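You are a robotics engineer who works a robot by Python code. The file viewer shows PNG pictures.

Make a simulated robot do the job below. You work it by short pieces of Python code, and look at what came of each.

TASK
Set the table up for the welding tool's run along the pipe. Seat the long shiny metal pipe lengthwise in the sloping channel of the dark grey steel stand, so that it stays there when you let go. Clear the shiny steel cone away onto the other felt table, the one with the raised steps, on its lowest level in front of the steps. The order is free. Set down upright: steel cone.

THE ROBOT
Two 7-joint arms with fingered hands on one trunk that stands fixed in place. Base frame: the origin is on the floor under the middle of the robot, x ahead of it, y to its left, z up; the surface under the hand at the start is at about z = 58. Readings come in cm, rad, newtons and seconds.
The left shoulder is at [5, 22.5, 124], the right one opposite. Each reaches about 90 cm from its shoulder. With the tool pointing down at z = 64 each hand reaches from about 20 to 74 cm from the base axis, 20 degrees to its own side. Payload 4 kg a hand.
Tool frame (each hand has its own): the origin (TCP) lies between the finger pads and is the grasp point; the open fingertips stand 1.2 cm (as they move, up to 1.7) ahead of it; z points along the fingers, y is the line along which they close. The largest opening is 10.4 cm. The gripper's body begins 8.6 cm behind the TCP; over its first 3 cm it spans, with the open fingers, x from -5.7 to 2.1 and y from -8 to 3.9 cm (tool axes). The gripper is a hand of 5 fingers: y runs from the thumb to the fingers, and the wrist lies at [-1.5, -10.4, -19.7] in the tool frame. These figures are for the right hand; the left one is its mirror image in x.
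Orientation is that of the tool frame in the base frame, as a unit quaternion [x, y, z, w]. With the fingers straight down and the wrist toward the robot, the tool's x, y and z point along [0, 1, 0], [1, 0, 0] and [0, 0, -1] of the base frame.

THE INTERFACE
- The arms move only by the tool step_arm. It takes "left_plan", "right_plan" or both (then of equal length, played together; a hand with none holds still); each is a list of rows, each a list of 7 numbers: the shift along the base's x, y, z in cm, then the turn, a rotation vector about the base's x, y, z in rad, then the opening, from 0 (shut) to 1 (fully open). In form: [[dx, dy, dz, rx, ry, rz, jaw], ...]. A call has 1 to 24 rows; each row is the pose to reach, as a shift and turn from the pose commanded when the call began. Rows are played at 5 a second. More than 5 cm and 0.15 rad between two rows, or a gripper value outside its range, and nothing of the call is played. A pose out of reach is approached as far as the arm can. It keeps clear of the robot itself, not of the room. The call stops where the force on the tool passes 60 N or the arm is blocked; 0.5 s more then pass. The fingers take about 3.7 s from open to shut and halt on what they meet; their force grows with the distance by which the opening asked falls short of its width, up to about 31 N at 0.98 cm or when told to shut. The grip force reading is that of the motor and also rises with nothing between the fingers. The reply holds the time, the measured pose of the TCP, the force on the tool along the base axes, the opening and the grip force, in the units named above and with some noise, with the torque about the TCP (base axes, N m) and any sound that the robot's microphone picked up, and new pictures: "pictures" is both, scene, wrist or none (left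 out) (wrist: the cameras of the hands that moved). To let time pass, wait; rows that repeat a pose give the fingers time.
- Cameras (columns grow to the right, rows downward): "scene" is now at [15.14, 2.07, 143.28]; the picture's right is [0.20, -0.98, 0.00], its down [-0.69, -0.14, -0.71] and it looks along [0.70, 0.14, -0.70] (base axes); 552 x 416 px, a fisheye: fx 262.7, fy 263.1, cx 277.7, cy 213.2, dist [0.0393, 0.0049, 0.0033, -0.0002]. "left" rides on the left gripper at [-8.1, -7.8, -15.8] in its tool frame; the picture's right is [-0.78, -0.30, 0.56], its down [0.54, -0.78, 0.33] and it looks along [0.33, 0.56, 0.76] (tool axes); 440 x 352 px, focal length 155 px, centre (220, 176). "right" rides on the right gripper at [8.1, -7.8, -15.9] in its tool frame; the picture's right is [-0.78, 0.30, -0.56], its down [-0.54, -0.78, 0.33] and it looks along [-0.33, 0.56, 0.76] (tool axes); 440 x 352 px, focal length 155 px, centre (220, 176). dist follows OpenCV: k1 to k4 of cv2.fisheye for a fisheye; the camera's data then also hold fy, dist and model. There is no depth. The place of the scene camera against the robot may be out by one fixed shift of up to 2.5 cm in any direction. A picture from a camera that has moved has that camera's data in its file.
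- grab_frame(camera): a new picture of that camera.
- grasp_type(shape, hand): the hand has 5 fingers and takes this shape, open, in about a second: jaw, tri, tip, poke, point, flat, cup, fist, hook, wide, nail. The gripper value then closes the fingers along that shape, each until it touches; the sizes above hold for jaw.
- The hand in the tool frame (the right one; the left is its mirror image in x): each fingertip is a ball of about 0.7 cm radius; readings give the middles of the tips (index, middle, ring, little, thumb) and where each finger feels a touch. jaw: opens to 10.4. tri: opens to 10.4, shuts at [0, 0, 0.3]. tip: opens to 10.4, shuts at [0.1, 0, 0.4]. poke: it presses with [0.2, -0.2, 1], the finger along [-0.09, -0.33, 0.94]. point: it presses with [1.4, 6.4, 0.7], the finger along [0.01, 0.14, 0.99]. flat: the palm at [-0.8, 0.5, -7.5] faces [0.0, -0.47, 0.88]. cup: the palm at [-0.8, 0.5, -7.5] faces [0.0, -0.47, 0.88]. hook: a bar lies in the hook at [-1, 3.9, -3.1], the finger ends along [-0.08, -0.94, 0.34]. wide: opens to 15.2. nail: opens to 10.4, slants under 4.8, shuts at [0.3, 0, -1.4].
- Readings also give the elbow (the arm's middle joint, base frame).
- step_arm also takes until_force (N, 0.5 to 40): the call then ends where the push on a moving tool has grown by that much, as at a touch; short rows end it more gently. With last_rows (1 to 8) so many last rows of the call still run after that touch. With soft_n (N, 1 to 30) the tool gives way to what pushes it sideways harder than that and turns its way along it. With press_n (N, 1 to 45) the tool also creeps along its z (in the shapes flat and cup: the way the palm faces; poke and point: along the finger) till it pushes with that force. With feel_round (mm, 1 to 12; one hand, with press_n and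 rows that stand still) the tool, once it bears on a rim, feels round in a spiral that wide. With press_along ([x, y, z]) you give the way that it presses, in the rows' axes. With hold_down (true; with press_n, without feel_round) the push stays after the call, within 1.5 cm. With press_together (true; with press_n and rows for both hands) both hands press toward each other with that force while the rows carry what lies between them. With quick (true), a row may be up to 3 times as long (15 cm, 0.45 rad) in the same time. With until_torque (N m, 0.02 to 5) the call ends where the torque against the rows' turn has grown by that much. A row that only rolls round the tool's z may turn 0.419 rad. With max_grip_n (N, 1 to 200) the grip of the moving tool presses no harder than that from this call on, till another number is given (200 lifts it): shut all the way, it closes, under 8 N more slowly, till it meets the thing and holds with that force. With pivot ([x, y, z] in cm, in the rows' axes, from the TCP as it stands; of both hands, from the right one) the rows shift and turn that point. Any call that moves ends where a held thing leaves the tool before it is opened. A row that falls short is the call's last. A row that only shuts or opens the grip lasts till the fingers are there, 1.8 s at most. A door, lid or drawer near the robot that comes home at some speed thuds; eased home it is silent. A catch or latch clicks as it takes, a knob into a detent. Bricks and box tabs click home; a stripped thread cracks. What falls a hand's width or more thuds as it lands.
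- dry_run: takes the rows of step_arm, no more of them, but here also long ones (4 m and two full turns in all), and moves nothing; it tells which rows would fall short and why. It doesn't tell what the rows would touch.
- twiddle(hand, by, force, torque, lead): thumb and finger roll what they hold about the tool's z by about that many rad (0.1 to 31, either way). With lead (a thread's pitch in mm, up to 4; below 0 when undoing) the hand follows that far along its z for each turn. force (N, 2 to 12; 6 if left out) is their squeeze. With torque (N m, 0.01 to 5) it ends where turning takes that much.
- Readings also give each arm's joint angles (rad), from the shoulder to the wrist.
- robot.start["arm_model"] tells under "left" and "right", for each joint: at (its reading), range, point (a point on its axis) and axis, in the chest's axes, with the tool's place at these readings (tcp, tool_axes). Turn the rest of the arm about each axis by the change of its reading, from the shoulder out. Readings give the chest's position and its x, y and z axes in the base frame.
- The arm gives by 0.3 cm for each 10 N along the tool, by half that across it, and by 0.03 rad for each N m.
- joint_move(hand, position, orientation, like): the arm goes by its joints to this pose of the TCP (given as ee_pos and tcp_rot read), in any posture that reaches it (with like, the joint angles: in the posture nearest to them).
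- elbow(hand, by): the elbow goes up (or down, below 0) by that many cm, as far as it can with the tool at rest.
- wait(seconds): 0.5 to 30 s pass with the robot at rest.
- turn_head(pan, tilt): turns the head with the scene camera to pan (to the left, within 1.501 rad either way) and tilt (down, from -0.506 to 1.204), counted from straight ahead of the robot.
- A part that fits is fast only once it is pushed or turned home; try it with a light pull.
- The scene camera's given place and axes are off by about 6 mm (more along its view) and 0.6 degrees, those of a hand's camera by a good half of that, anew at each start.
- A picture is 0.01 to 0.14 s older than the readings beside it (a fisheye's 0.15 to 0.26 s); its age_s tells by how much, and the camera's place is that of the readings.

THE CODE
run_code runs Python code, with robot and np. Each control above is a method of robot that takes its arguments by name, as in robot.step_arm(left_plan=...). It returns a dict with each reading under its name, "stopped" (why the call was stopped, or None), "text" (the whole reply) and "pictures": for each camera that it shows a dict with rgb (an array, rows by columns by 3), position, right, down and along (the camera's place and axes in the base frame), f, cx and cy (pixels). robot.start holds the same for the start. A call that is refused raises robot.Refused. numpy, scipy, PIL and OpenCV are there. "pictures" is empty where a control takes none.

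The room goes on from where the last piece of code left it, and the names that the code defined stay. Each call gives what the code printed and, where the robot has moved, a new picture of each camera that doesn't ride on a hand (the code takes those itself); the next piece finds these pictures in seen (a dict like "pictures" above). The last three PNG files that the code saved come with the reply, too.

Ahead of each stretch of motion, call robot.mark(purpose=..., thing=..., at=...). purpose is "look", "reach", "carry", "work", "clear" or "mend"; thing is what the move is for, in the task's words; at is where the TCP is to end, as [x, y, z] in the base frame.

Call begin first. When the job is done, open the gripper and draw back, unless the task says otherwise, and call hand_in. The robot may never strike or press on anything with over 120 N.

Request:
begin()

```text
The code runs in /workdir/runs/start0.
t: 0.0
left_ee_pos: [58.98, 24.44, 96.14]
left_tcp_rot: [0.686, 0.727, 0.0, 0.0]
left_wrist_force: [-0.8, -0.8, -0.1]
left_ft_torque: [0.02, 0.0, 0.0]
left_grip_width: 10.34
left_finger_force: 0.1
left_shape: jaw
left_fingertips: [[-0.64, 5.78, 0.26], [1.07, 5.94, 0.43], [2.77, 5.98, 0.0], [4.25, 5.61, -1.92], [-0.04, -5.95, 0.22]]
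left_joint angles: [0.595, 0.543, -0.408, 1.841, 0.44, -1.574, 0.531]
left_elbow: [23.72, 39.83, 99.87]
right_ee_pos: [61.4, -17.64, 92.09]
right_tcp_rot: [0.687, 0.727, 0.0, 0.0]
right_wrist_force: [0.5, 0.0, 0.3]
right_ft_torque: [-0.03, -0.01, 0.0]
right_grip_width: 10.37
right_finger_force: 0.1
right_shape: jaw
right_fingertips: [[0.6, 5.8, 0.28], [-1.11, 5.9, 0.43], [-2.84, 5.89, 0.02], [-4.29, 5.7, -1.83], [-0.03, -5.94, 0.23]]
right_joint angles: [0.667, 0.482, -0.611, 1.709, 0.435, -1.428, 0.557]
right_elbow: [25.53, -37.78, 100.01]
chest position: [0.06, 0.16, 124.06]
chest axes: [[1.0, 0.0, 0.0], [0.0, 1.0, 0.0], [0.0, 0.0, 1.0]]
head pan, tilt: [0.201, 0.78]
at 0 s; pictures: scene
```

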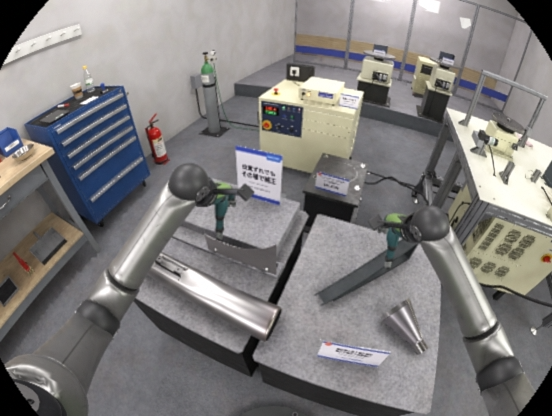

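```python
import numpy as np, cv2
from PIL import Image
print(robot.start.keys())
print({k:v for k,v in robot.start['pictures']['scene'].items() if k!='rgb'})
S0=robot.start['pictures']['scene']
def save(p,name,sc=2,crop=None):
    im=p['rgb'] if isinstance(p,dict) else p
    if crop: im=im[crop[1]:crop[3],crop[0]:crop[2]]
    Image.fromarray(np.ascontiguousarray(im)).resize((int(im.shape[1]*sc),int(im.shape[0]*sc)),Image.LANCZOS).save(name)
save(S0,'s.png',4,(120,140,460,416))
L0=robot.grab_frame(camera='left'); R0=robot.grab_frame(camera='right')
print(L0.keys())
L0=L0['pictures']['left'];R0=R0['pictures']['right']
save(L0,'l.png',2.5);save(R0,'r.png',2.5)
for p in (L0,R0): print({k:v for k,v in p.items() if k!='rgb'})
print(robot.start['arm_model'])
```

```text
dict_keys(['stopped', 'text', 't', 'left_ee_pos', 'left_tcp_rot', 'left_wrist_force', 'left_ft_torque', 'left_grip_width', 'left_finger_force', 'left_shape', 'left_fingertips', 'left_joint angles', 'left_elbow', 'right_ee_pos', 'right_tcp_rot', 'right_wrist_force', 'right_ft_torque', 'right_grip_width', 'right_finger_force', 'right_shape', 'right_fingertips', 'right_joint angles', 'right_elbow', 'chest position', 'chest axes', 'head pan, tilt', 'pictures', 'arm_model'])
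{'position': array([ 15.14,   2.07, 143.28]), 'right': array([ 0.1993, -0.9799,  0.    ]), 'down': array([-0.6893, -0.1402, -0.7108]), 'along': array([ 0.6965,  0.1417, -0.7034]), 'f': 262.7, 'cx': 277.7, 'cy': 213.2, 'fy': 263.1, 'dist': array([ 0.0393,  0.0049,  0.0033, -0.0002]), 'model': 'fisheye', 'age_s': 0.216}
dict_keys(['stopped', 'text', 'taken', 'pictures'])
{'position': array([ 51.67,  15.92, 112.  ]), 'right': array([-0.2507, -0.7913, -0.5577]), 'down': array([-0.8066,  0.4893, -0.3317]), 'along': array([ 0.5353,  0.3666, -0.7609]), 'f': 155.2, 'cx': 220.0, 'cy': 176.0, 'age_s': 0.046}
{'position': array([ 53.09, -10.  , 108.02]), 'right': array([ 0.3405, -0.7577,  0.5566]), 'down': array([-0.7443, -0.579 , -0.3328]), 'along': array([ 0.5745, -0.301 , -0.7612]), 'f': 155.2, 'cx': 220.0, 'cy': 176.0, 'age_s': 0.03}
{'left': {'at': [0.59568, 0.5421, -0.40876, 1.84045, 0.43912, -1.57446, 0.53093], 'range': [[-1.15192, 2.96706], [-0.40143, 2.56563], [-2.56563, 2.56563], [0.03491, 2.51327], [-2.86234, 2.86234], [-2.00713, 2.00713], [-3.00197, 3.00197]], 'point': [[5.0, 15.5, 0.0], [5.0, 22.5, 0.0], [10.05, 27.92, -7.45], [23.57, 39.88, -24.13], [32.51, 35.78, -19.8], [48.56, 25.33, -8.1], [51.86, 25.52, -12.49]], 'axis': [[0.0, -1.0, 0.0], [0.8278, 0.0, 0.5611], [-0.4806, -0.516, 0.709], [-0.0633, -0.786, -0.6149], [-0.715, 0.4656, -0.5216], [-0.3533, -0.8844, -0.3051], [-0.6007, -0.0356, 0.7987]], 'slides': [False, False, False, False, False, False, False], 'tcp': [59.07, 24.45, -27.82], 'tool_axes': [[-0.0585, 0.9983, 0.0006], [0.9983, 0.0585, -0.0001], [-0.0001, 0.0006, -1.0]]}, 'right': {'at': [0.66706, 0.48101, -0.61034, 1.70885, 0.43476, -1.42768, 0.55763], 'range': [[-1.15192, 2.96706], [-0.40143, 2.56563], [-2.56563, 2.56563], [0.03491, 2.51327], [-2.86234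, 2.86234], [-2.00713, 2.00713], [-3.00197, 3.00197]], 'point': [[5.0, -15.5, 0.0], [5.0, -22.5, 0.0], [10.76, -27.36, -7.31], [25.81, -37.68, -23.78], [34.77, -32.47, -20.94], [51.04, -19.75, -12.16], [54.34, -19.55, -16.55]], 'axis': [[0.0, -1.0, 0.0], [-0.7857, 0.0, -0.6187], [0.5485, -0.4627, -0.6965], [0.2157, -0.7264, 0.6525], [0.7247, 0.5669, 0.3916], [0.4713, -0.8225, 0.3185], [0.6008, 0.035, -0.7986]], 'slides': [False, False, False, False, False, False, False], 'tcp': [61.38, -17.64, -31.88], 'tool_axes': [[-0.0582, 0.9983, 0.0], [0.9983, 0.0582, 0.0001], [0.0001, 0.0, -1.0]]}}
at 0 s; pictures: s.png, l.png, r.png
```

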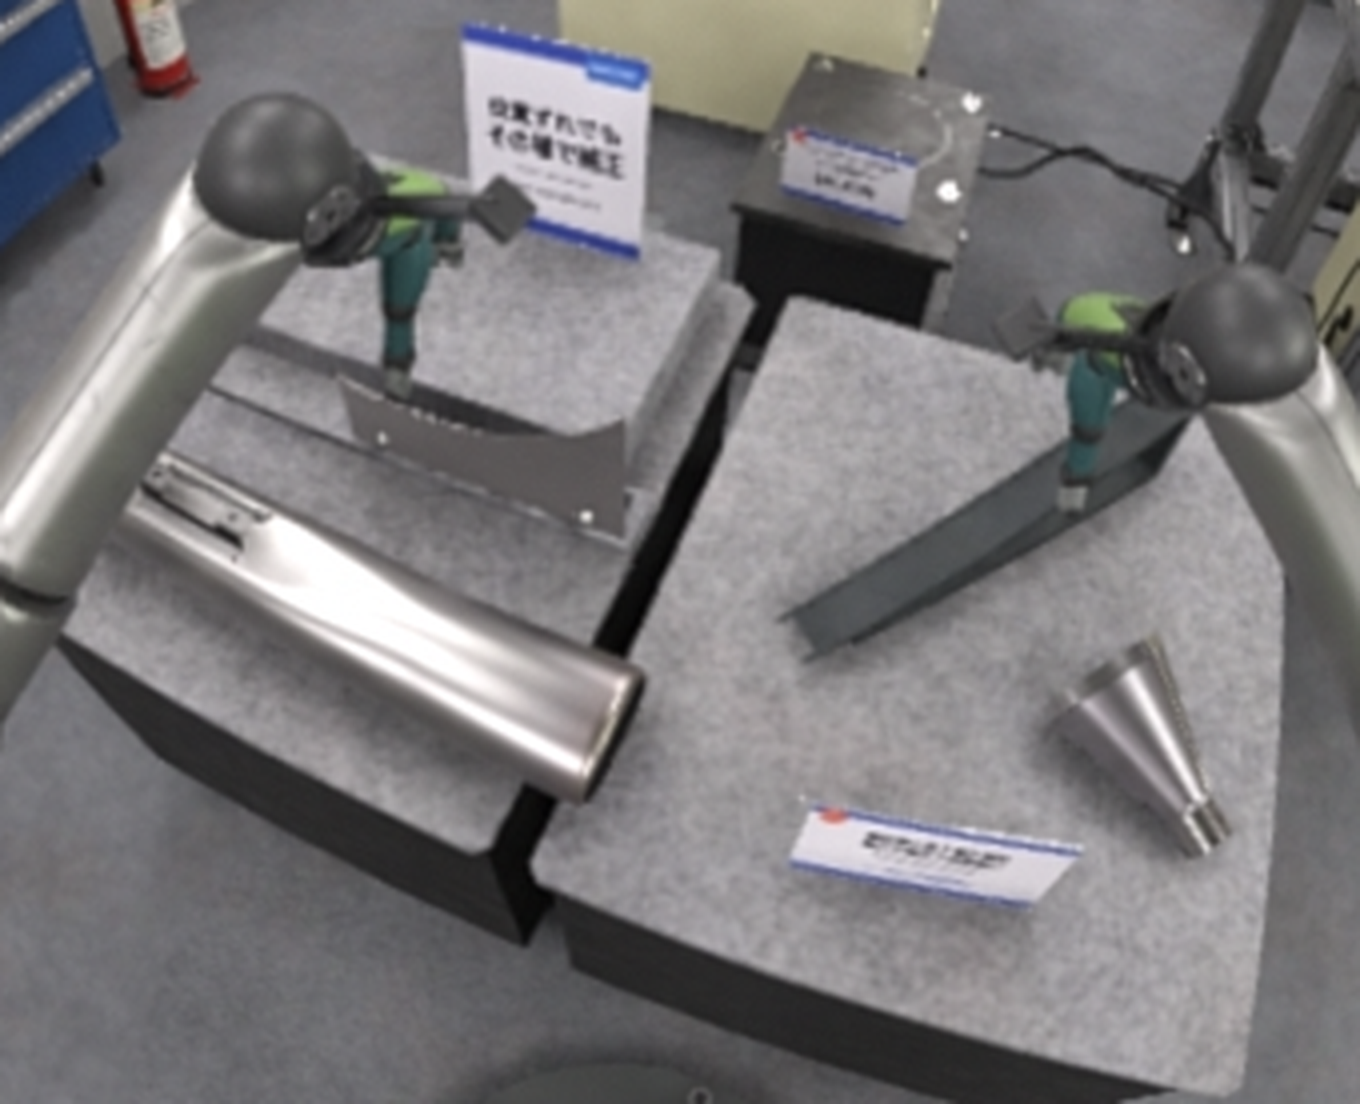

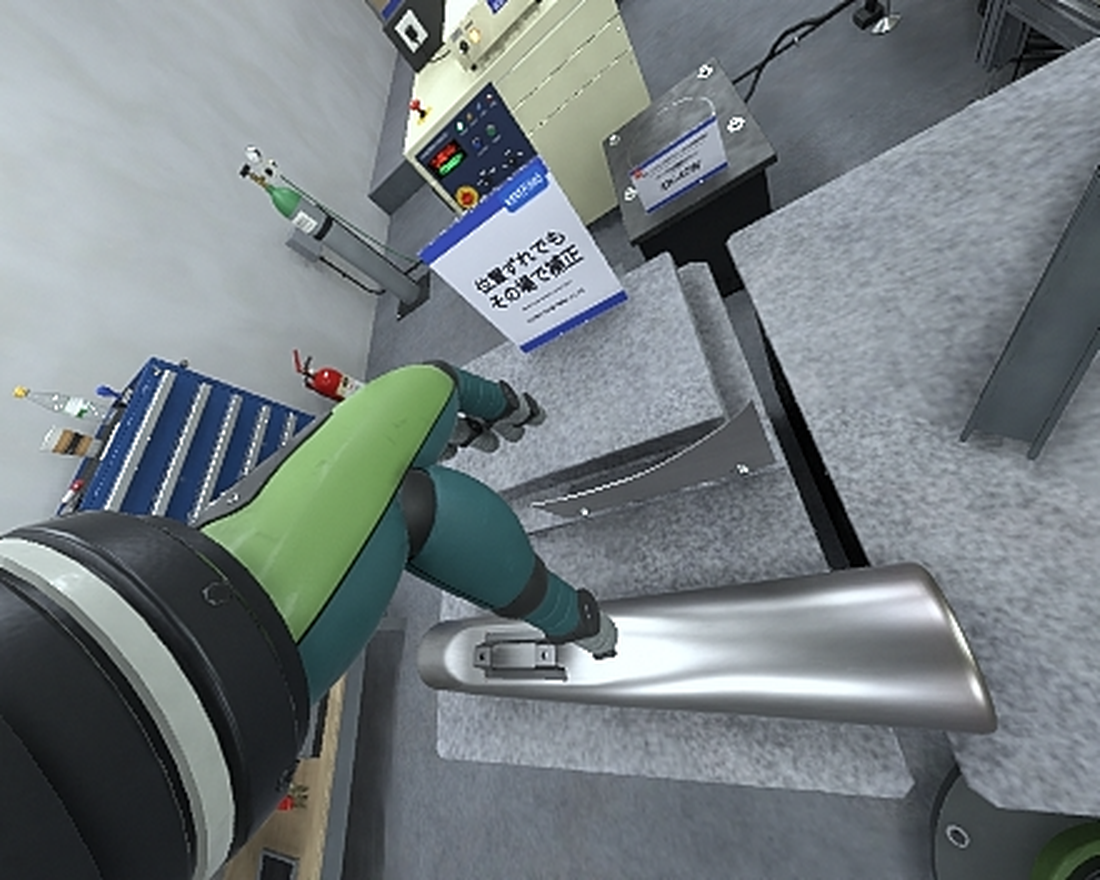

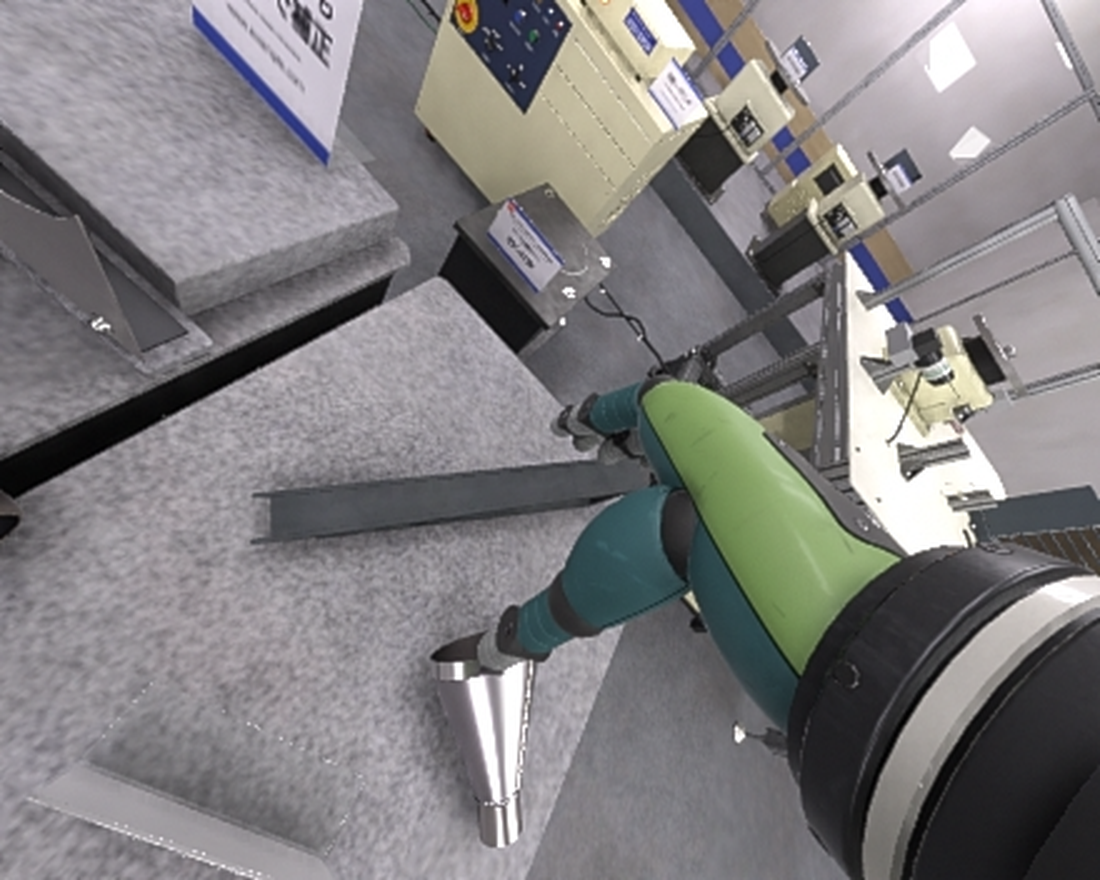

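```python
from scipy.spatial.transform import Rotation as Rot
from scipy.optimize import least_squares
from PIL import ImageDraw
def grab(cam,n=4):
    ps=[robot.grab_frame(camera=cam)['pictures'][cam] for i in range(n)]
    p=dict(ps[-1]); p['rgb']=np.mean([q['rgb'].astype(float) for q in ps],0).round().astype(np.uint8)
    for k in ('position','right','down','along'): p[k]=np.mean([q[k] for q in ps],0)
    return p
def ray(p,u,v):
    x=(u-p['cx'])/p['f']; y=(v-p['cy'])/p.get('fy',p['f'])
    if p.get('model')=='fisheye':
        td=np.hypot(x,y); k=p['dist']; t=td
        for i in range(20): t=td/(1+k[0]*t**2+k[1]*t**4+k[2]*t**6+k[3]*t**8)
        s=np.sin(t)/max(td,1e-9); d=np.array([x*s,y*s,np.cos(t)])
    else: d=np.array([x,y,1.]); d/=np.linalg.norm(d)
    return d[0]*p['right']+d[1]*p['down']+d[2]*p['along']
def proj(p,P):
    P=np.atleast_2d(np.array(P,float))-p['position']
    x=P@p['right'];y=P@p['down'];z=P@p['along']
    if p.get('model')=='fisheye':
        r=np.hypot(x,y);t=np.arctan2(r,z);k=p['dist'];td=t*(1+k[0]*t**2+k[1]*t**4+k[2]*t**6+k[3]*t**8)
        return np.stack([p['cx']+p['f']*td*x/r,p['cy']+p['fy']*td*y/r],1)
    z=np.maximum(z,1e-3)
    return np.stack([p['cx']+p['f']*x/z,p['cy']+p['f']*y/z],1)
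def onz(p,u,v,z):
    d=ray(p,u,v); return p['position']+d*(z-p['position'][2])/d[2]
def tri(*obs):
    A=np.zeros((3,3));b=np.zeros(3)
    for p,u,v in obs:
        d=ray(p,u,v);M=np.eye(3)-np.outer(d,d);A+=M;b+=M@p['position']
    X=np.linalg.solve(A,b)
    return X.round(1),[np.round(proj(p,X)[0]-[u,v],1).tolist() for p,u,v in obs]
def view(p,name,sc=4,crop=None,lines=None,pts=None,grid=20,gamma=1):
    im=p['rgb']
    if crop is None: crop=(0,0,im.shape[1],im.shape[0])
    im=im[crop[1]:crop[3],crop[0]:crop[2]]
    if gamma!=1: im=(255*(im/255.)**gamma).astype(np.uint8)
    I=Image.fromarray(np.ascontiguousarray(im)).resize((int(im.shape[1]*sc),int(im.shape[0]*sc)),Image.BICUBIC)
    D=ImageDraw.Draw(I)
    f=lambda q:((q[0]-crop[0]+.5)*sc,(q[1]-crop[1]+.5)*sc)
    if grid:
        for u in range(-(-crop[0]//grid)*grid,crop[2],grid):
            x=f((u,0))[0];D.line([(x,0),(x,8)],fill='yellow');D.text((x+2,8),str(u),fill='yellow')
            for v in range(-(-crop[1]//grid)*grid,crop[3],grid):
                y=f((u,v))[1];D.line([(x-2,y),(x+2,y)],fill='yellow');D.line([(x,y-2),(x,y+2)],fill='yellow')
        for v in range(-(-crop[1]//grid)*grid,crop[3],grid):
            y=f((0,v))[1];D.line([(0,y),(8,y)],fill='yellow');D.text((10,y-5),str(v),fill='yellow')
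    for l in (lines or []):
        D.line([f(q) for q in proj(p,l)],fill='red')
    if pts is not None:
        for q in proj(p,pts):
            x,y=f(q);D.ellipse([x-3,y-3,x+3,y+3],outline='cyan')
    I.save(name)
S0=grab('scene',6);L0=grab('left',6);R0=grab('right',6)
view(S0,'s.png',7,(290,215,450,375),gamma=.8)
view(L0,'l.png',4.5,(160,50,440,335),gamma=.8)
view(R0,'r.png',4.5,(0,90,280,352),gamma=.8)
```

```text
at 0 s; pictures: s.png, l.png, r.png
```

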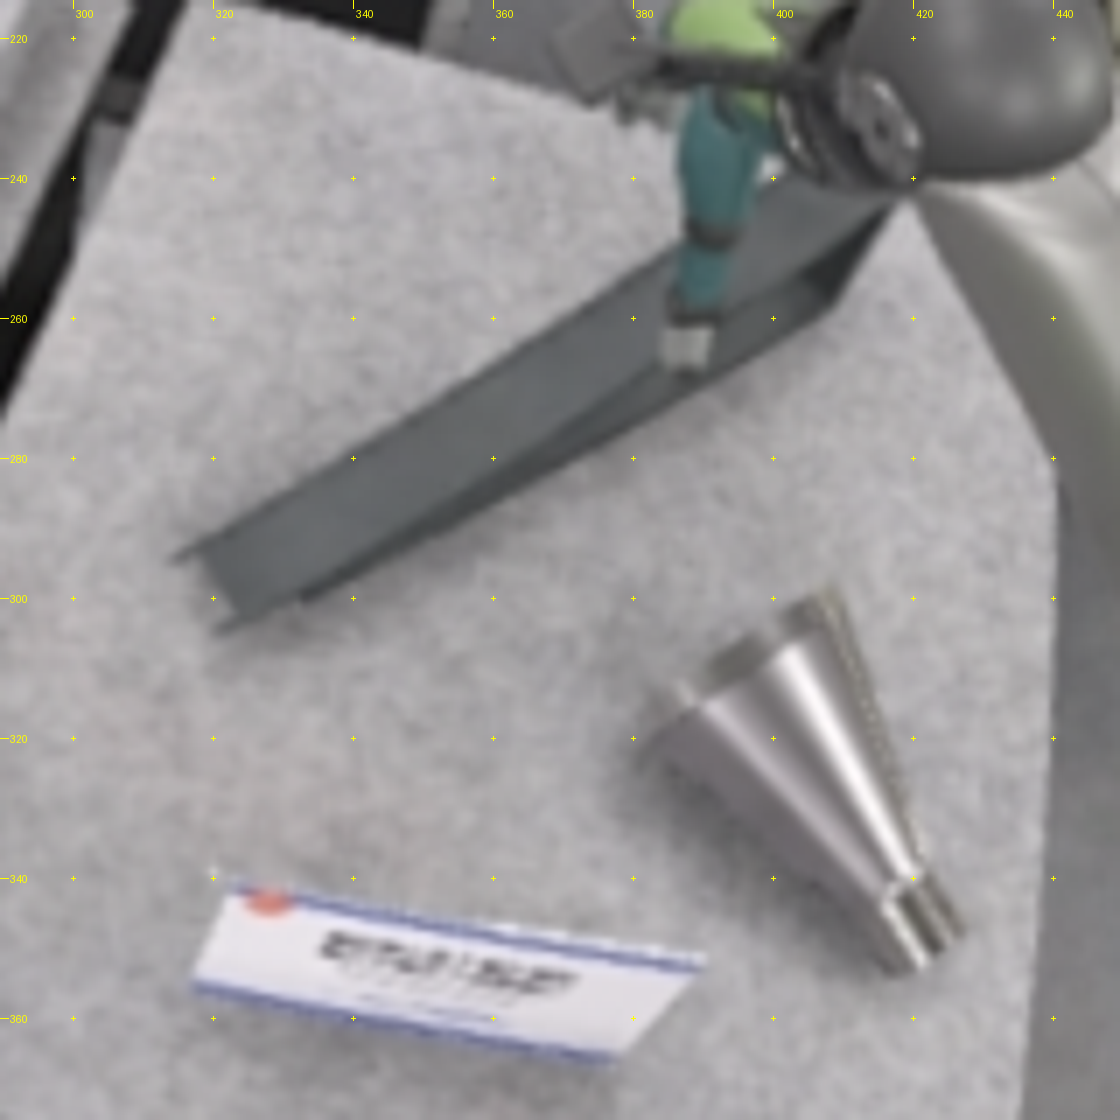

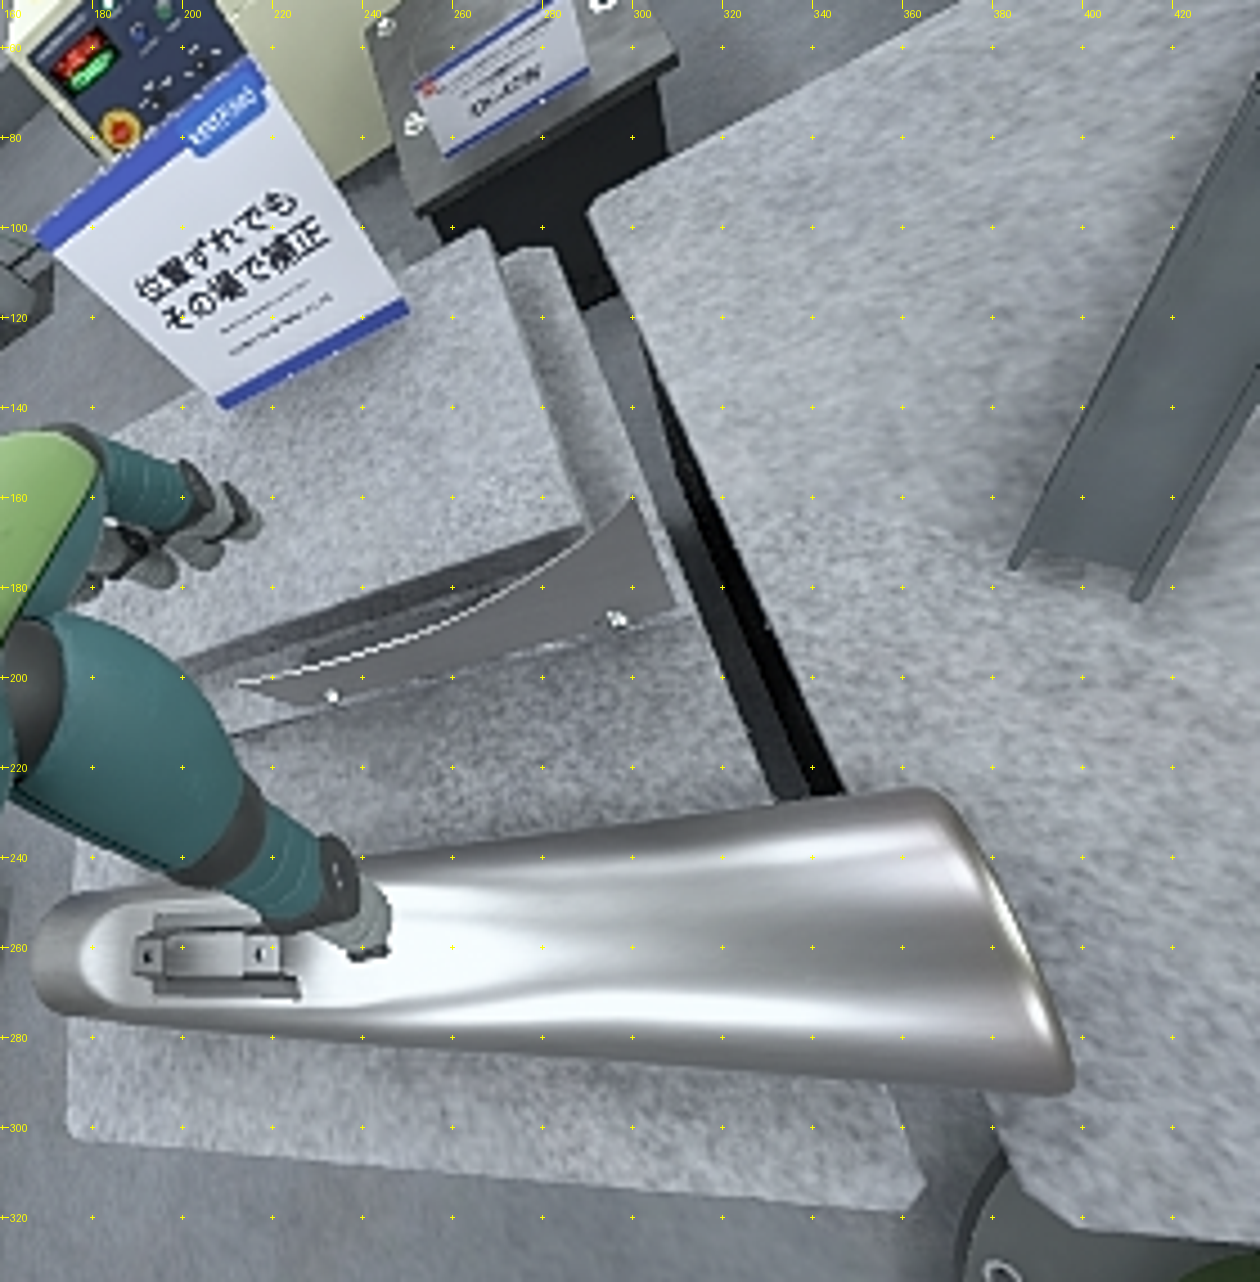

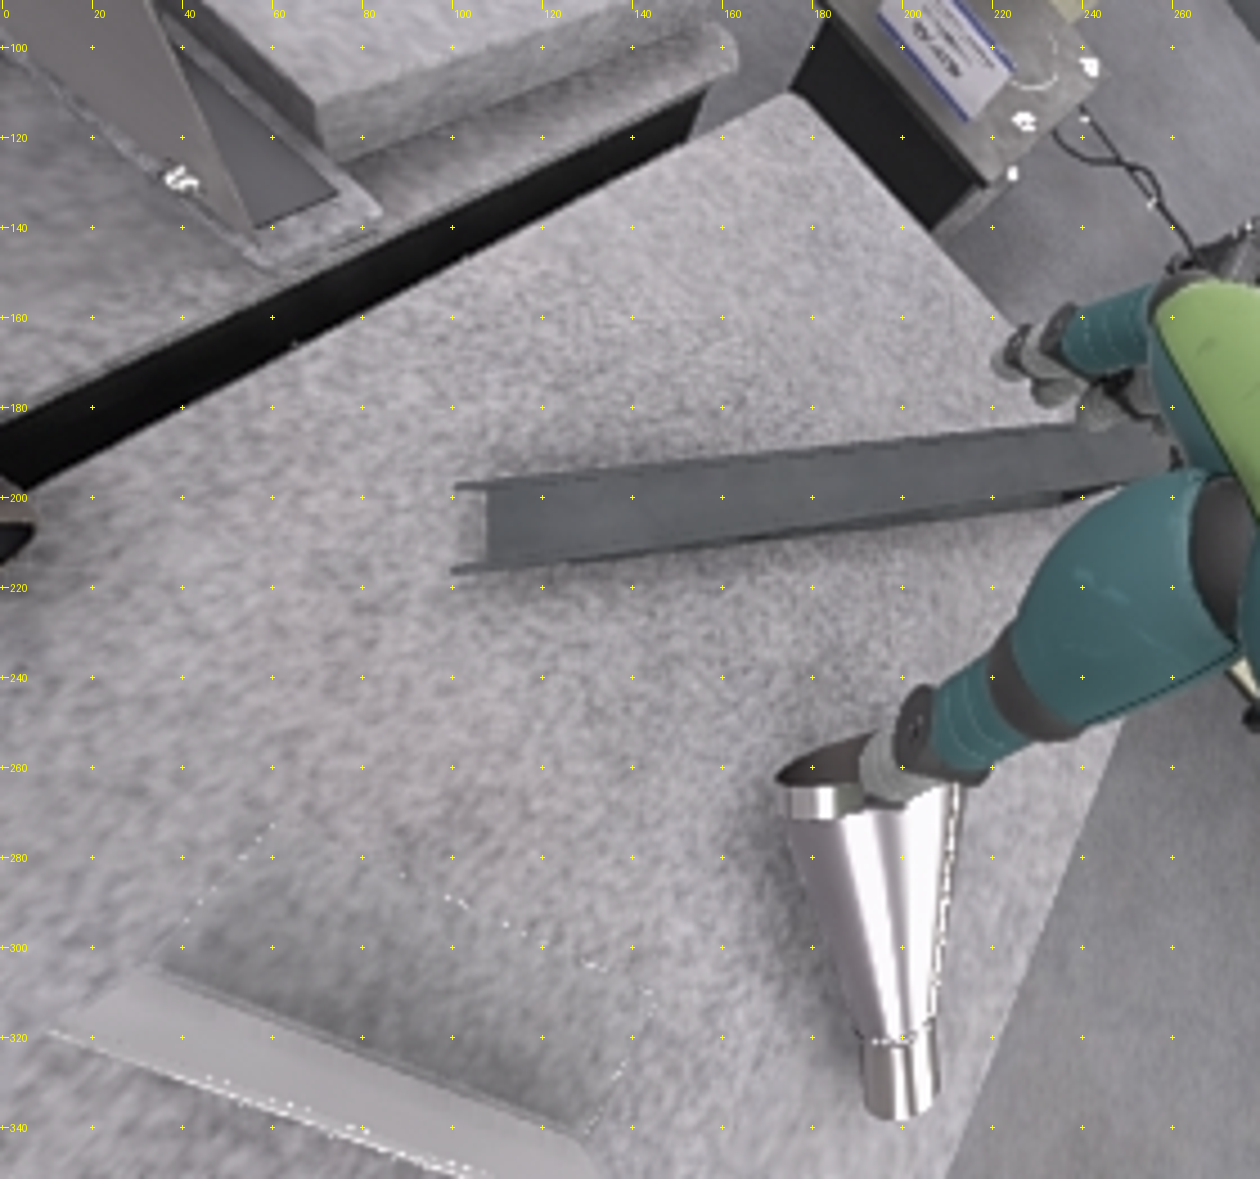

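```python
np.set_printoptions(precision=2,suppress=True,linewidth=160)
print('rail far low', tri((L0,385,176),(R0,100.5,197.5)), tri((S0,314,294.5),(L0,385,176),(R0,100.5,197.5)))
print('rail near low', tri((L0,412.3,183),(R0,100,216)), tri((S0,320,305),(L0,412.3,183),(R0,100,216)))
print('table corner', tri((L0,290,95),(R0,176,109.5)))
print('bolt', tri((L0,296.5,187),(R0,39.5,129.3)))
print('sign corner', tri((L0,250.3,118.5),(R0,130.5,65.5)))
view(S0,'s.png',6.5,(130,190,320,385),gamma=.8)
view(R0,'r.png',4.5,(0,0,280,230),gamma=.8)
```

```text
rail far low (array([61.5, -2.2, 60.4]), [[1.3, 1.3], [1.1, -1.3]]) (array([61.5, -2.1, 59. ]), [[1.0, -1.5], [-0.3, 3.2], [1.0, -0.0]])
rail near low (array([57.9, -4.9, 60.4]), [[1.6, 1.4], [1.1, -1.4]]) (array([57.8, -4.9, 58.8]), [[1.4, -1.5], [-0.7, 3.8], [0.9, -0.2]])
table corner (array([104.7,   0.4,  58.5]), [[0.6, 1.2], [0.8, -1.0]])
bolt (array([67.7, 16.4, 62.4]), [[1.1, 1.6], [1.9, -1.8]])
sign corner (array([99.6, 17.8, 65.5]), [[0.8, 1.3], [1.1, -1.6]])
at 0 s; pictures: s.png, r.png
```

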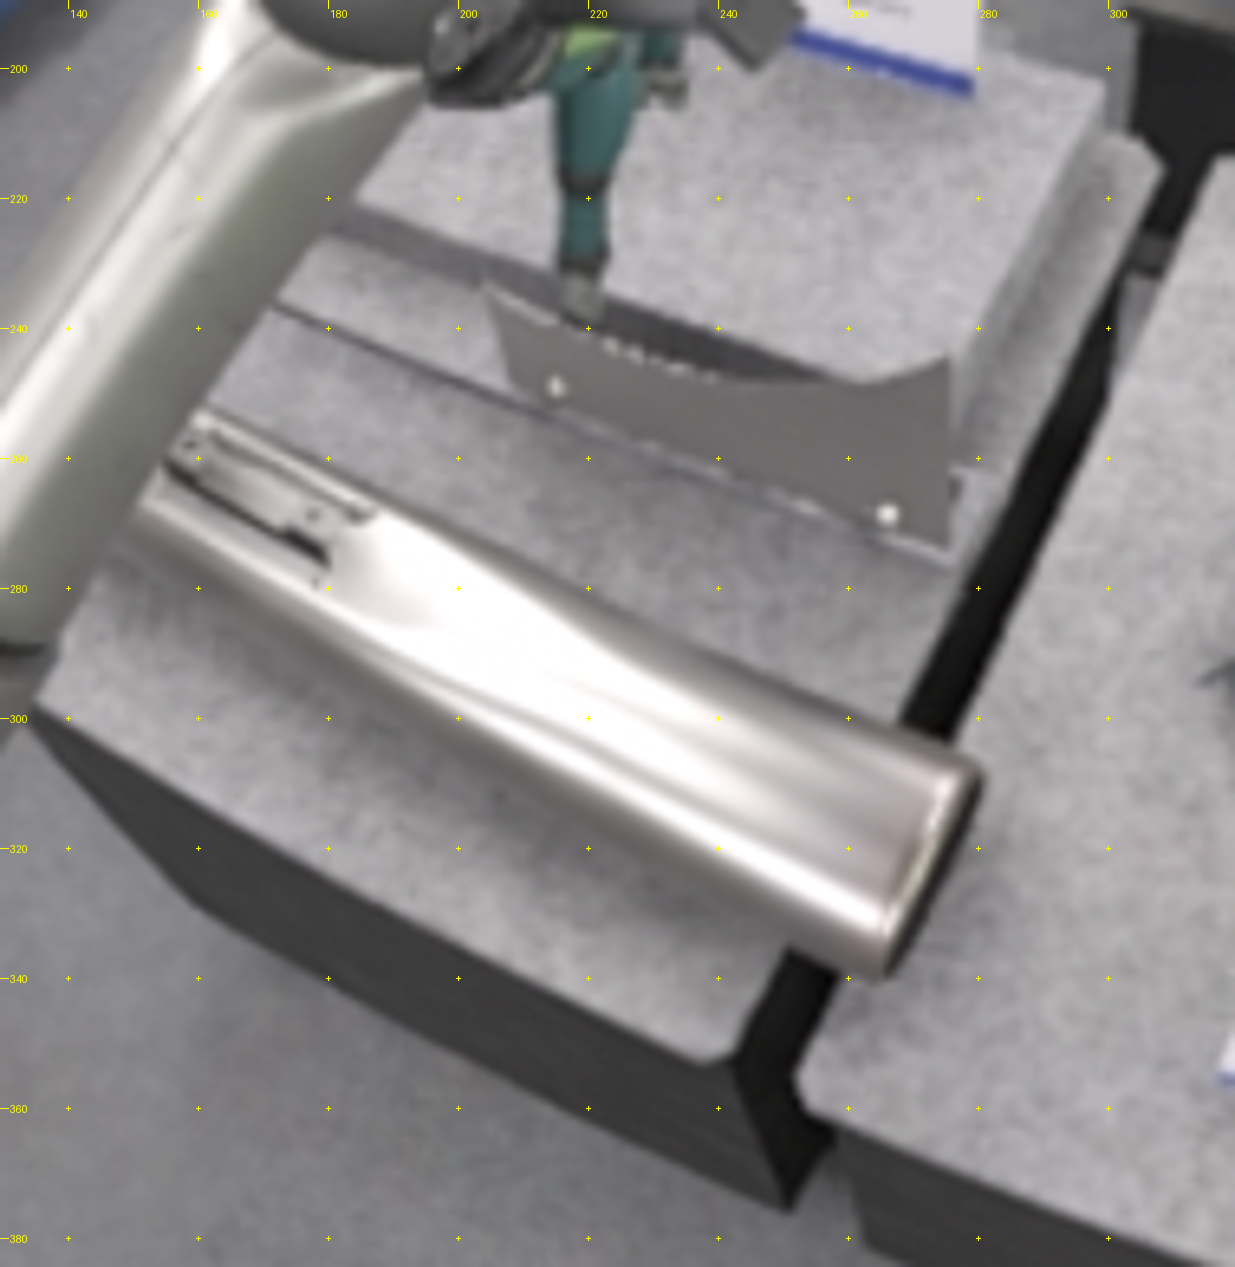

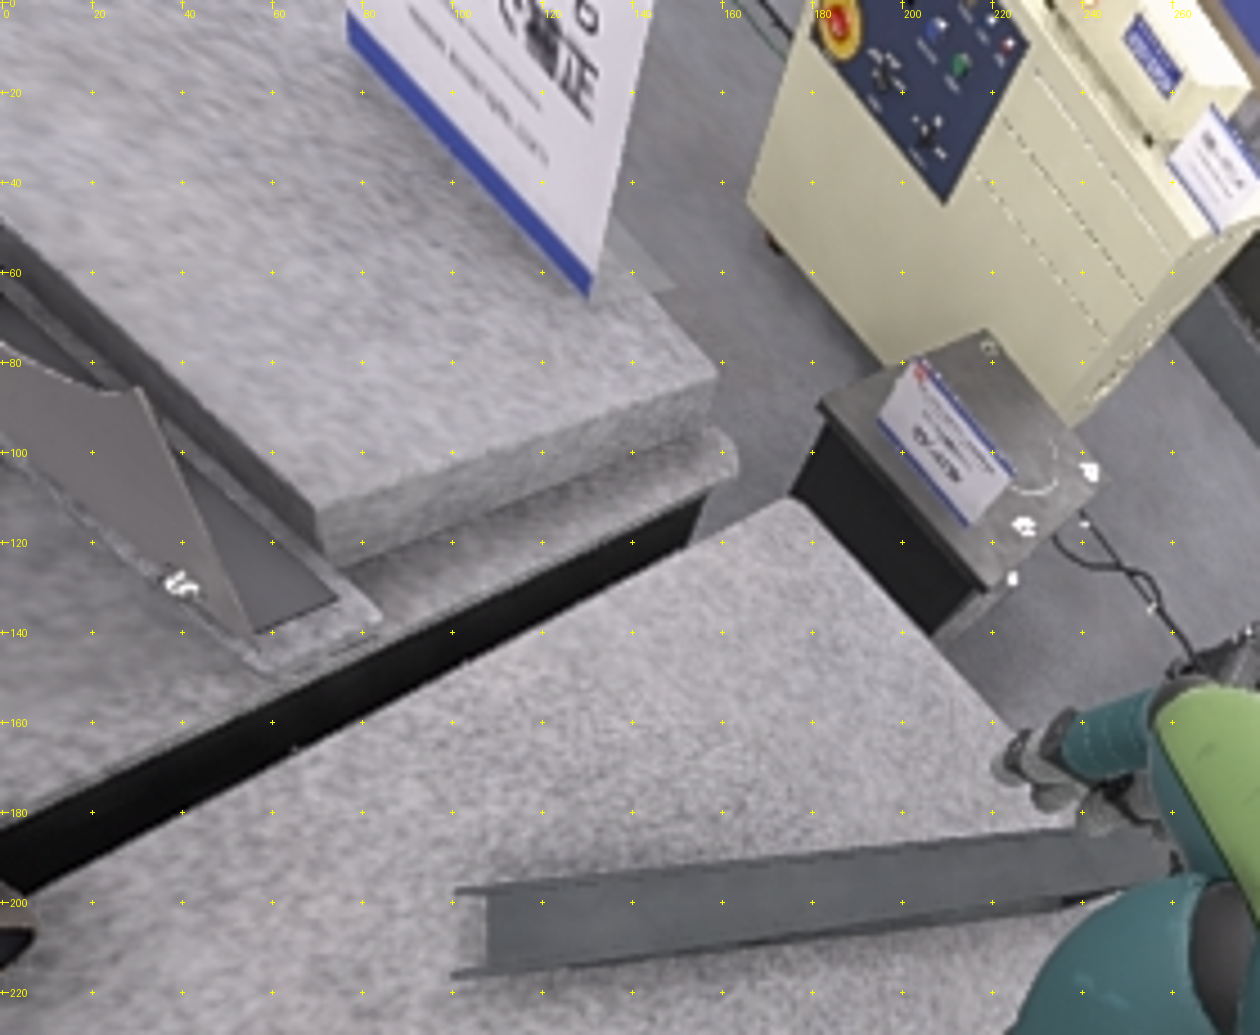

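```python
S0['cam']='scene';L0['cam']='left';R0['cam']='right'
CAL={'scene':np.zeros(6),'left':np.zeros(6),'right':np.zeros(6)}
def cal(p,c=None):
    c=CAL[p['cam']] if c is None else c
    M=np.stack([p['right'],p['down'],p['along']],1)
    M2=M@Rot.from_rotvec(c[3:]).as_matrix()
    q=dict(p);q['position']=p['position']+M@c[:3];q['right'],q['down'],q['along']=M2.T
    return q
LM={
'railfar':[(S0,314,294.5),(L0,385,176),(R0,100.5,197.5)],
'railnear':[(S0,320,305),(L0,412.3,183),(R0,100,216)],
'boltR':[(S0,266,268.6),(L0,296.5,187),(R0,39.5,129.3)],
'boltL':[(S0,215,248.8),(L0,233.3,204)],
'signBR':[(S0,279.2,204.3),(L0,250.3,118.5),(R0,130.5,65.5)],
'signBL':[(L0,209,140.7),(R0,76.5,8.5)],
'plateTR':[(S0,275.4,244.3),(L0,300.3,160),(R0,30,85.7)],
'plateBR':[(S0,275.4,273.8),(L0,309.5,184.3),(R0,56,140.3)],
'stepFR':[(S0,299.3,202.5),(L0,267,100),(R0,159,82.5)],
'stepNR':[(L0,289.5,166),(R0,69.5,113)],
'ped1':[(R0,227,116.3),(L0,294,49.3),(S0,356.7,187.2)],
'ped2':[(R0,241.5,104),(L0,281.7,28.2),(S0,362.5,165)],
'estop':[(L0,186.3,79),(R0,186,4),(S0,267.5,125)],
'hole':[(S0,177.7,268.6),(L0,217.3,261.7)],
'signTR':[(S0,282,155.2),(L0,214.8,62.3)],
'signTL':[(S0,235.3,146),(L0,167.2,101.8)],
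}
st=robot.start
def tool2base(st,h,v): return np.array(st[h+'_ee_pos'])+Rot.from_quat(st[h+'_tcp_rot']).apply(v)
FIX=[(S0,218.8,235.5,tool2base(st,'left',st['left_fingertips'][4])),(S0,387.5,265,tool2base(st,'right',st['right_fingertips'][4]))]
def BA():
    names=list(LM)
    x0=np.concatenate([CAL['scene'],CAL['left'],CAL['right']]+[tri(*LM[n])[0] for n in names])
    def res(x):
        C={'scene':x[:6],'left':x[6:12],'right':x[12:18]}
        r=[x[:3]/1.3,x[3:6]/0.008,x[6:9]/.3,x[9:12]/.005,x[12:15]/.3,x[15:18]/.005]
        for i,n in enumerate(names):
            for p,u,v in LM[n]: r.append((proj(cal(p,C[p['cam']]),x[18+3*i:21+3*i])[0]-[u,v])/.5)
        for p,u,v,X in FIX: r.append((proj(cal(p,C[p['cam']]),X)[0]-[u,v])/1.2)
        return np.concatenate(r)
    s=least_squares(res,x0,loss='soft_l1');x=s.x
    CAL.update(scene=x[:6],left=x[6:12],right=x[12:18])
    print({k:(v[:3],np.degrees(v[3:])) for k,v in CAL.items()})
    for n in names: print(n,*tri(*[(cal(p),u,v) for p,u,v in LM[n]]))
    for p,u,v,X in FIX: print(proj(cal(p),X)[0]-[u,v])
BA()
s0,l0,r0=cal(S0),cal(L0),cal(R0)
view(l0,'l.png',8,(160,140,280,280),pts=[tool2base(st,'left',v) for v in st['left_fingertips']])
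view(r0,'r.png',8,(160,140,280,280),pts=[tool2base(st,'right',v) for v in st['right_fingertips']])
```

```text
{'scene': (array([ 0.25, -1.28,  0.11]), array([-0.09,  0.1 , -0.1 ])), 'left': (array([0.05, 0.27, 0.08]), array([-0.39,  0.05,  0.02])), 'right': (array([ 0.04, -0.04, -0.03]), array([0.24, 0.15, 0.17]))}
railfar [61.5 -2.1 60. ] [[-0.2, 0.2], [0.2, -0.3], [0.0, -0.1]]
railnear [57.9 -4.8 59.9] [[0.2, 0.1], [-0.1, 0.0], [-0.1, -0.1]]
boltR [67.7 16.7 62.2] [[0.1, 0.2], [0.2, 0.2], [0.2, -0.7]]
boltL [71.7 38.  63.2] [[0.5, 0.1], [-0.5, 0.2]]
signBR [100.   18.2  65. ] [[0.0, -0.2], [0.1, 0.2], [-0.0, -0.1]]
signBL [103.9  38.6  65.1] [[0.2, 0.2], [0.2, -0.5]]
plateTR [67.4 13.  78.3] [[-0.1, -0.3], [0.1, 0.1], [0.0, 0.5]]
plateBR [67.3 13.2 61. ] [[-0.4, -0.8], [-0.2, -0.3], [-0.3, 1.7]]
stepFR [103.3   9.5  64.7] [[0.3, -0.0], [-0.1, 0.3], [-0.1, -0.2]]
stepNR [74.  15.2 64.3] [[0.0, -0.0], [-0.0, 0.0]]
ped1 [154.3 -22.9  38.6] [[-0.0, 0.0], [-0.0, -0.1], [-0.0, 0.1]]
ped2 [181.4 -28.2  38.9] [[0.1, -0.2], [-0.1, 0.0], [0.0, 0.3]]
estop [211.   50.3  47.8] [[0.2, -0.4], [-0.2, 0.1], [-0.3, -0.0]]
hole [55.3 44.6 70.9] [[0.1, 0.0], [-0.1, 0.1]]
signTR [102.   17.7  89.2] [[-0.2, -0.1], [0.2, -0.2]]
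signTL [104.5  37.5  89.8] [[0.1, 0.1], [-0.2, -0.0]]
[-0.25  0.84]
[-0.16 -0.4 ]
at 0 s; pictures: l.png, r.png
```

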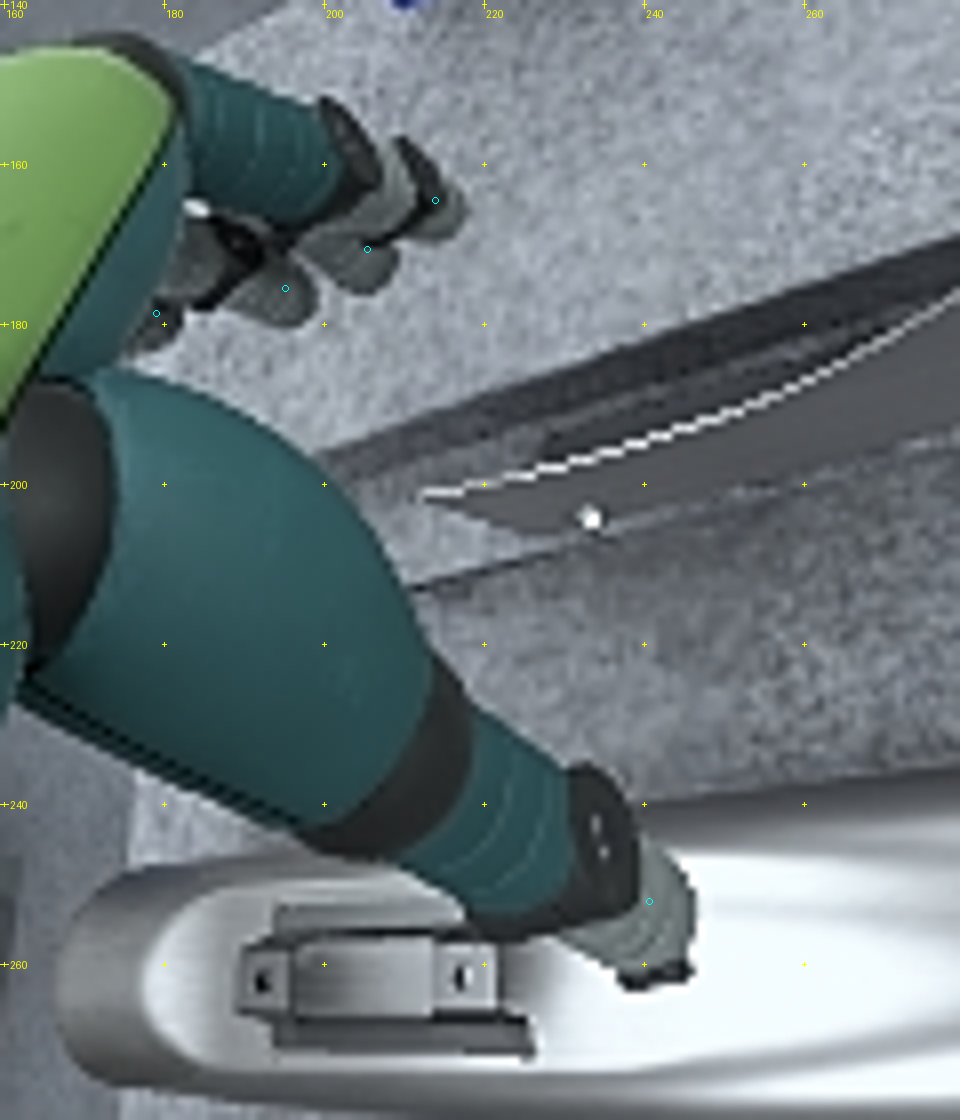

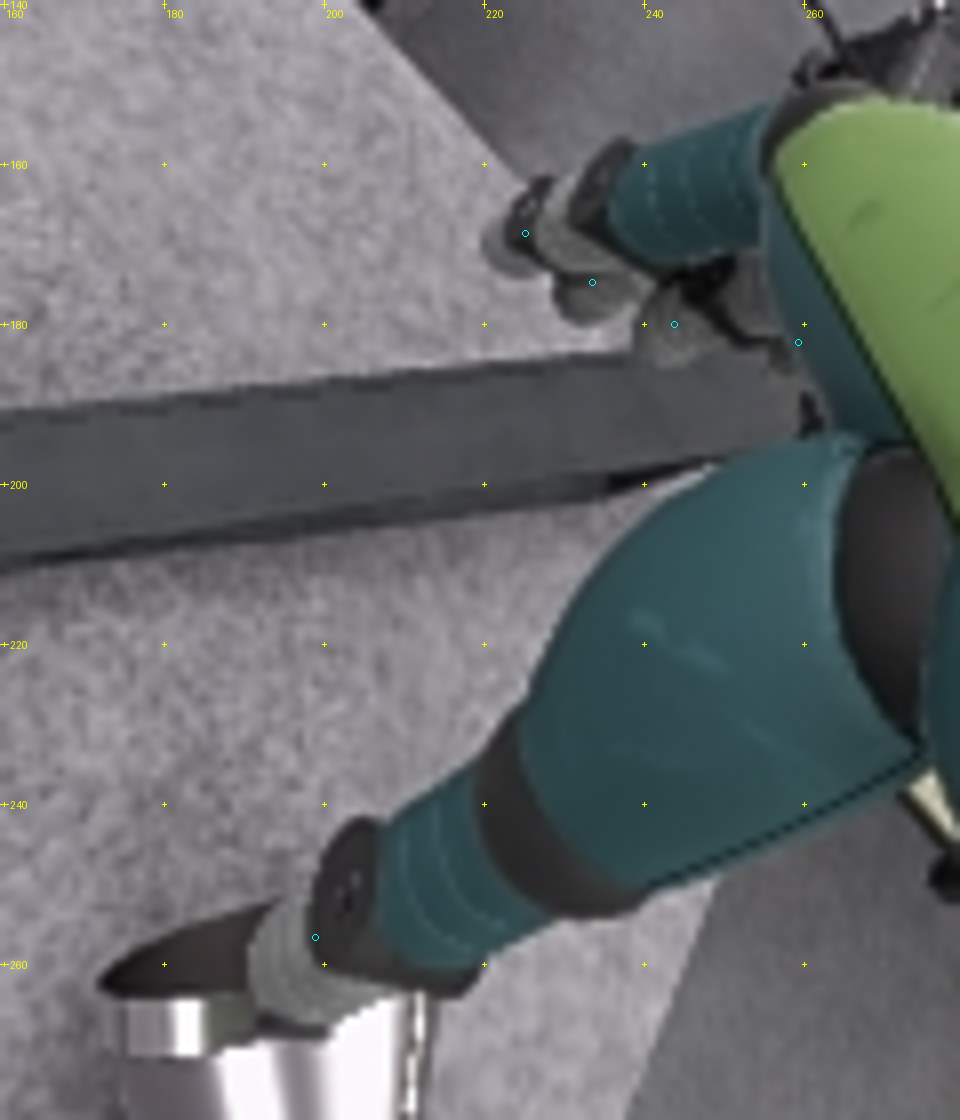

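```python
def unit(v): v=np.array(v,float); return v/np.linalg.norm(v)
def line_dist(p,u,v,A,a):
    d=ray(p,u,v);o=p['position'];n=np.cross(d,a);nn=np.linalg.norm(n)
    dist=(o-A)@n/nn
    t=np.linalg.lstsq(np.stack([a,-d],1),o-A,rcond=None)[0][0]
    return dist,t
obsP=[(l0,244,239.7),(l0,279.5,234.6),(l0,332.8,227.5),(l0,359.5,224.6),(l0,188.4,246.4),(l0,175,275),(l0,239.5,280.2),(l0,299.5,285.3),(l0,359.5,290.2),(l0,390.6,292.6),
(s0,162.6,251.8),(s0,200.3,272.1),(s0,240.3,291),(s0,268,301.5),(s0,277.2,305.3),(s0,251,334.9),(s0,261.8,340)]
def rp(x):
    A=np.array([x[0],30,x[1]]);a=unit([x[2],1,x[3]])
    r=[]
    for p,u,v in obsP:
        d,t=line_dist(p,u,v,A,a); r.append(abs(d)-(x[4]+x[5]*t))
    return np.array(r)
s=least_squares(rp,[52,64,.2,0,5,0]);print(s.x.round(3).tolist(),s.fun)
x=s.x;PA=np.array([x[0],30,x[1]]);Pa=unit([x[2],1,x[3]])
def circ(C,a,r,n=40):
    e1=unit(np.cross(a,[0,0.01,1]));e2=np.cross(a,e1);t=np.linspace(0,2*np.pi,n)
    return C+r*(np.outer(np.cos(t),e1)+np.outer(np.sin(t),e2))
ls=[circ(PA+t*Pa,Pa,x[4]+x[5]*t) for t in (-24,-10,0,10,20,30,35)]
view(l0,'l.png',5,(160,200,420,335),lines=ls,gamma=.8)
view(s0,'s.png',7,(130,230,300,365),lines=ls,gamma=.8)
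view(s0,'r.png',7,(130,230,300,365),gamma=.6,grid=0)
```

```text
[51.763, 63.369, 0.244, 0.041, 5.698, -0.029] [-0.07  0.12  0.21  0.11 -0.01 -0.03  0.01  0.09  0.11  0.1   0.26 -0.26 -0.4   0.02  0.02 -0.06 -0.21]
at 0 s; pictures: l.png, s.png, r.png
```

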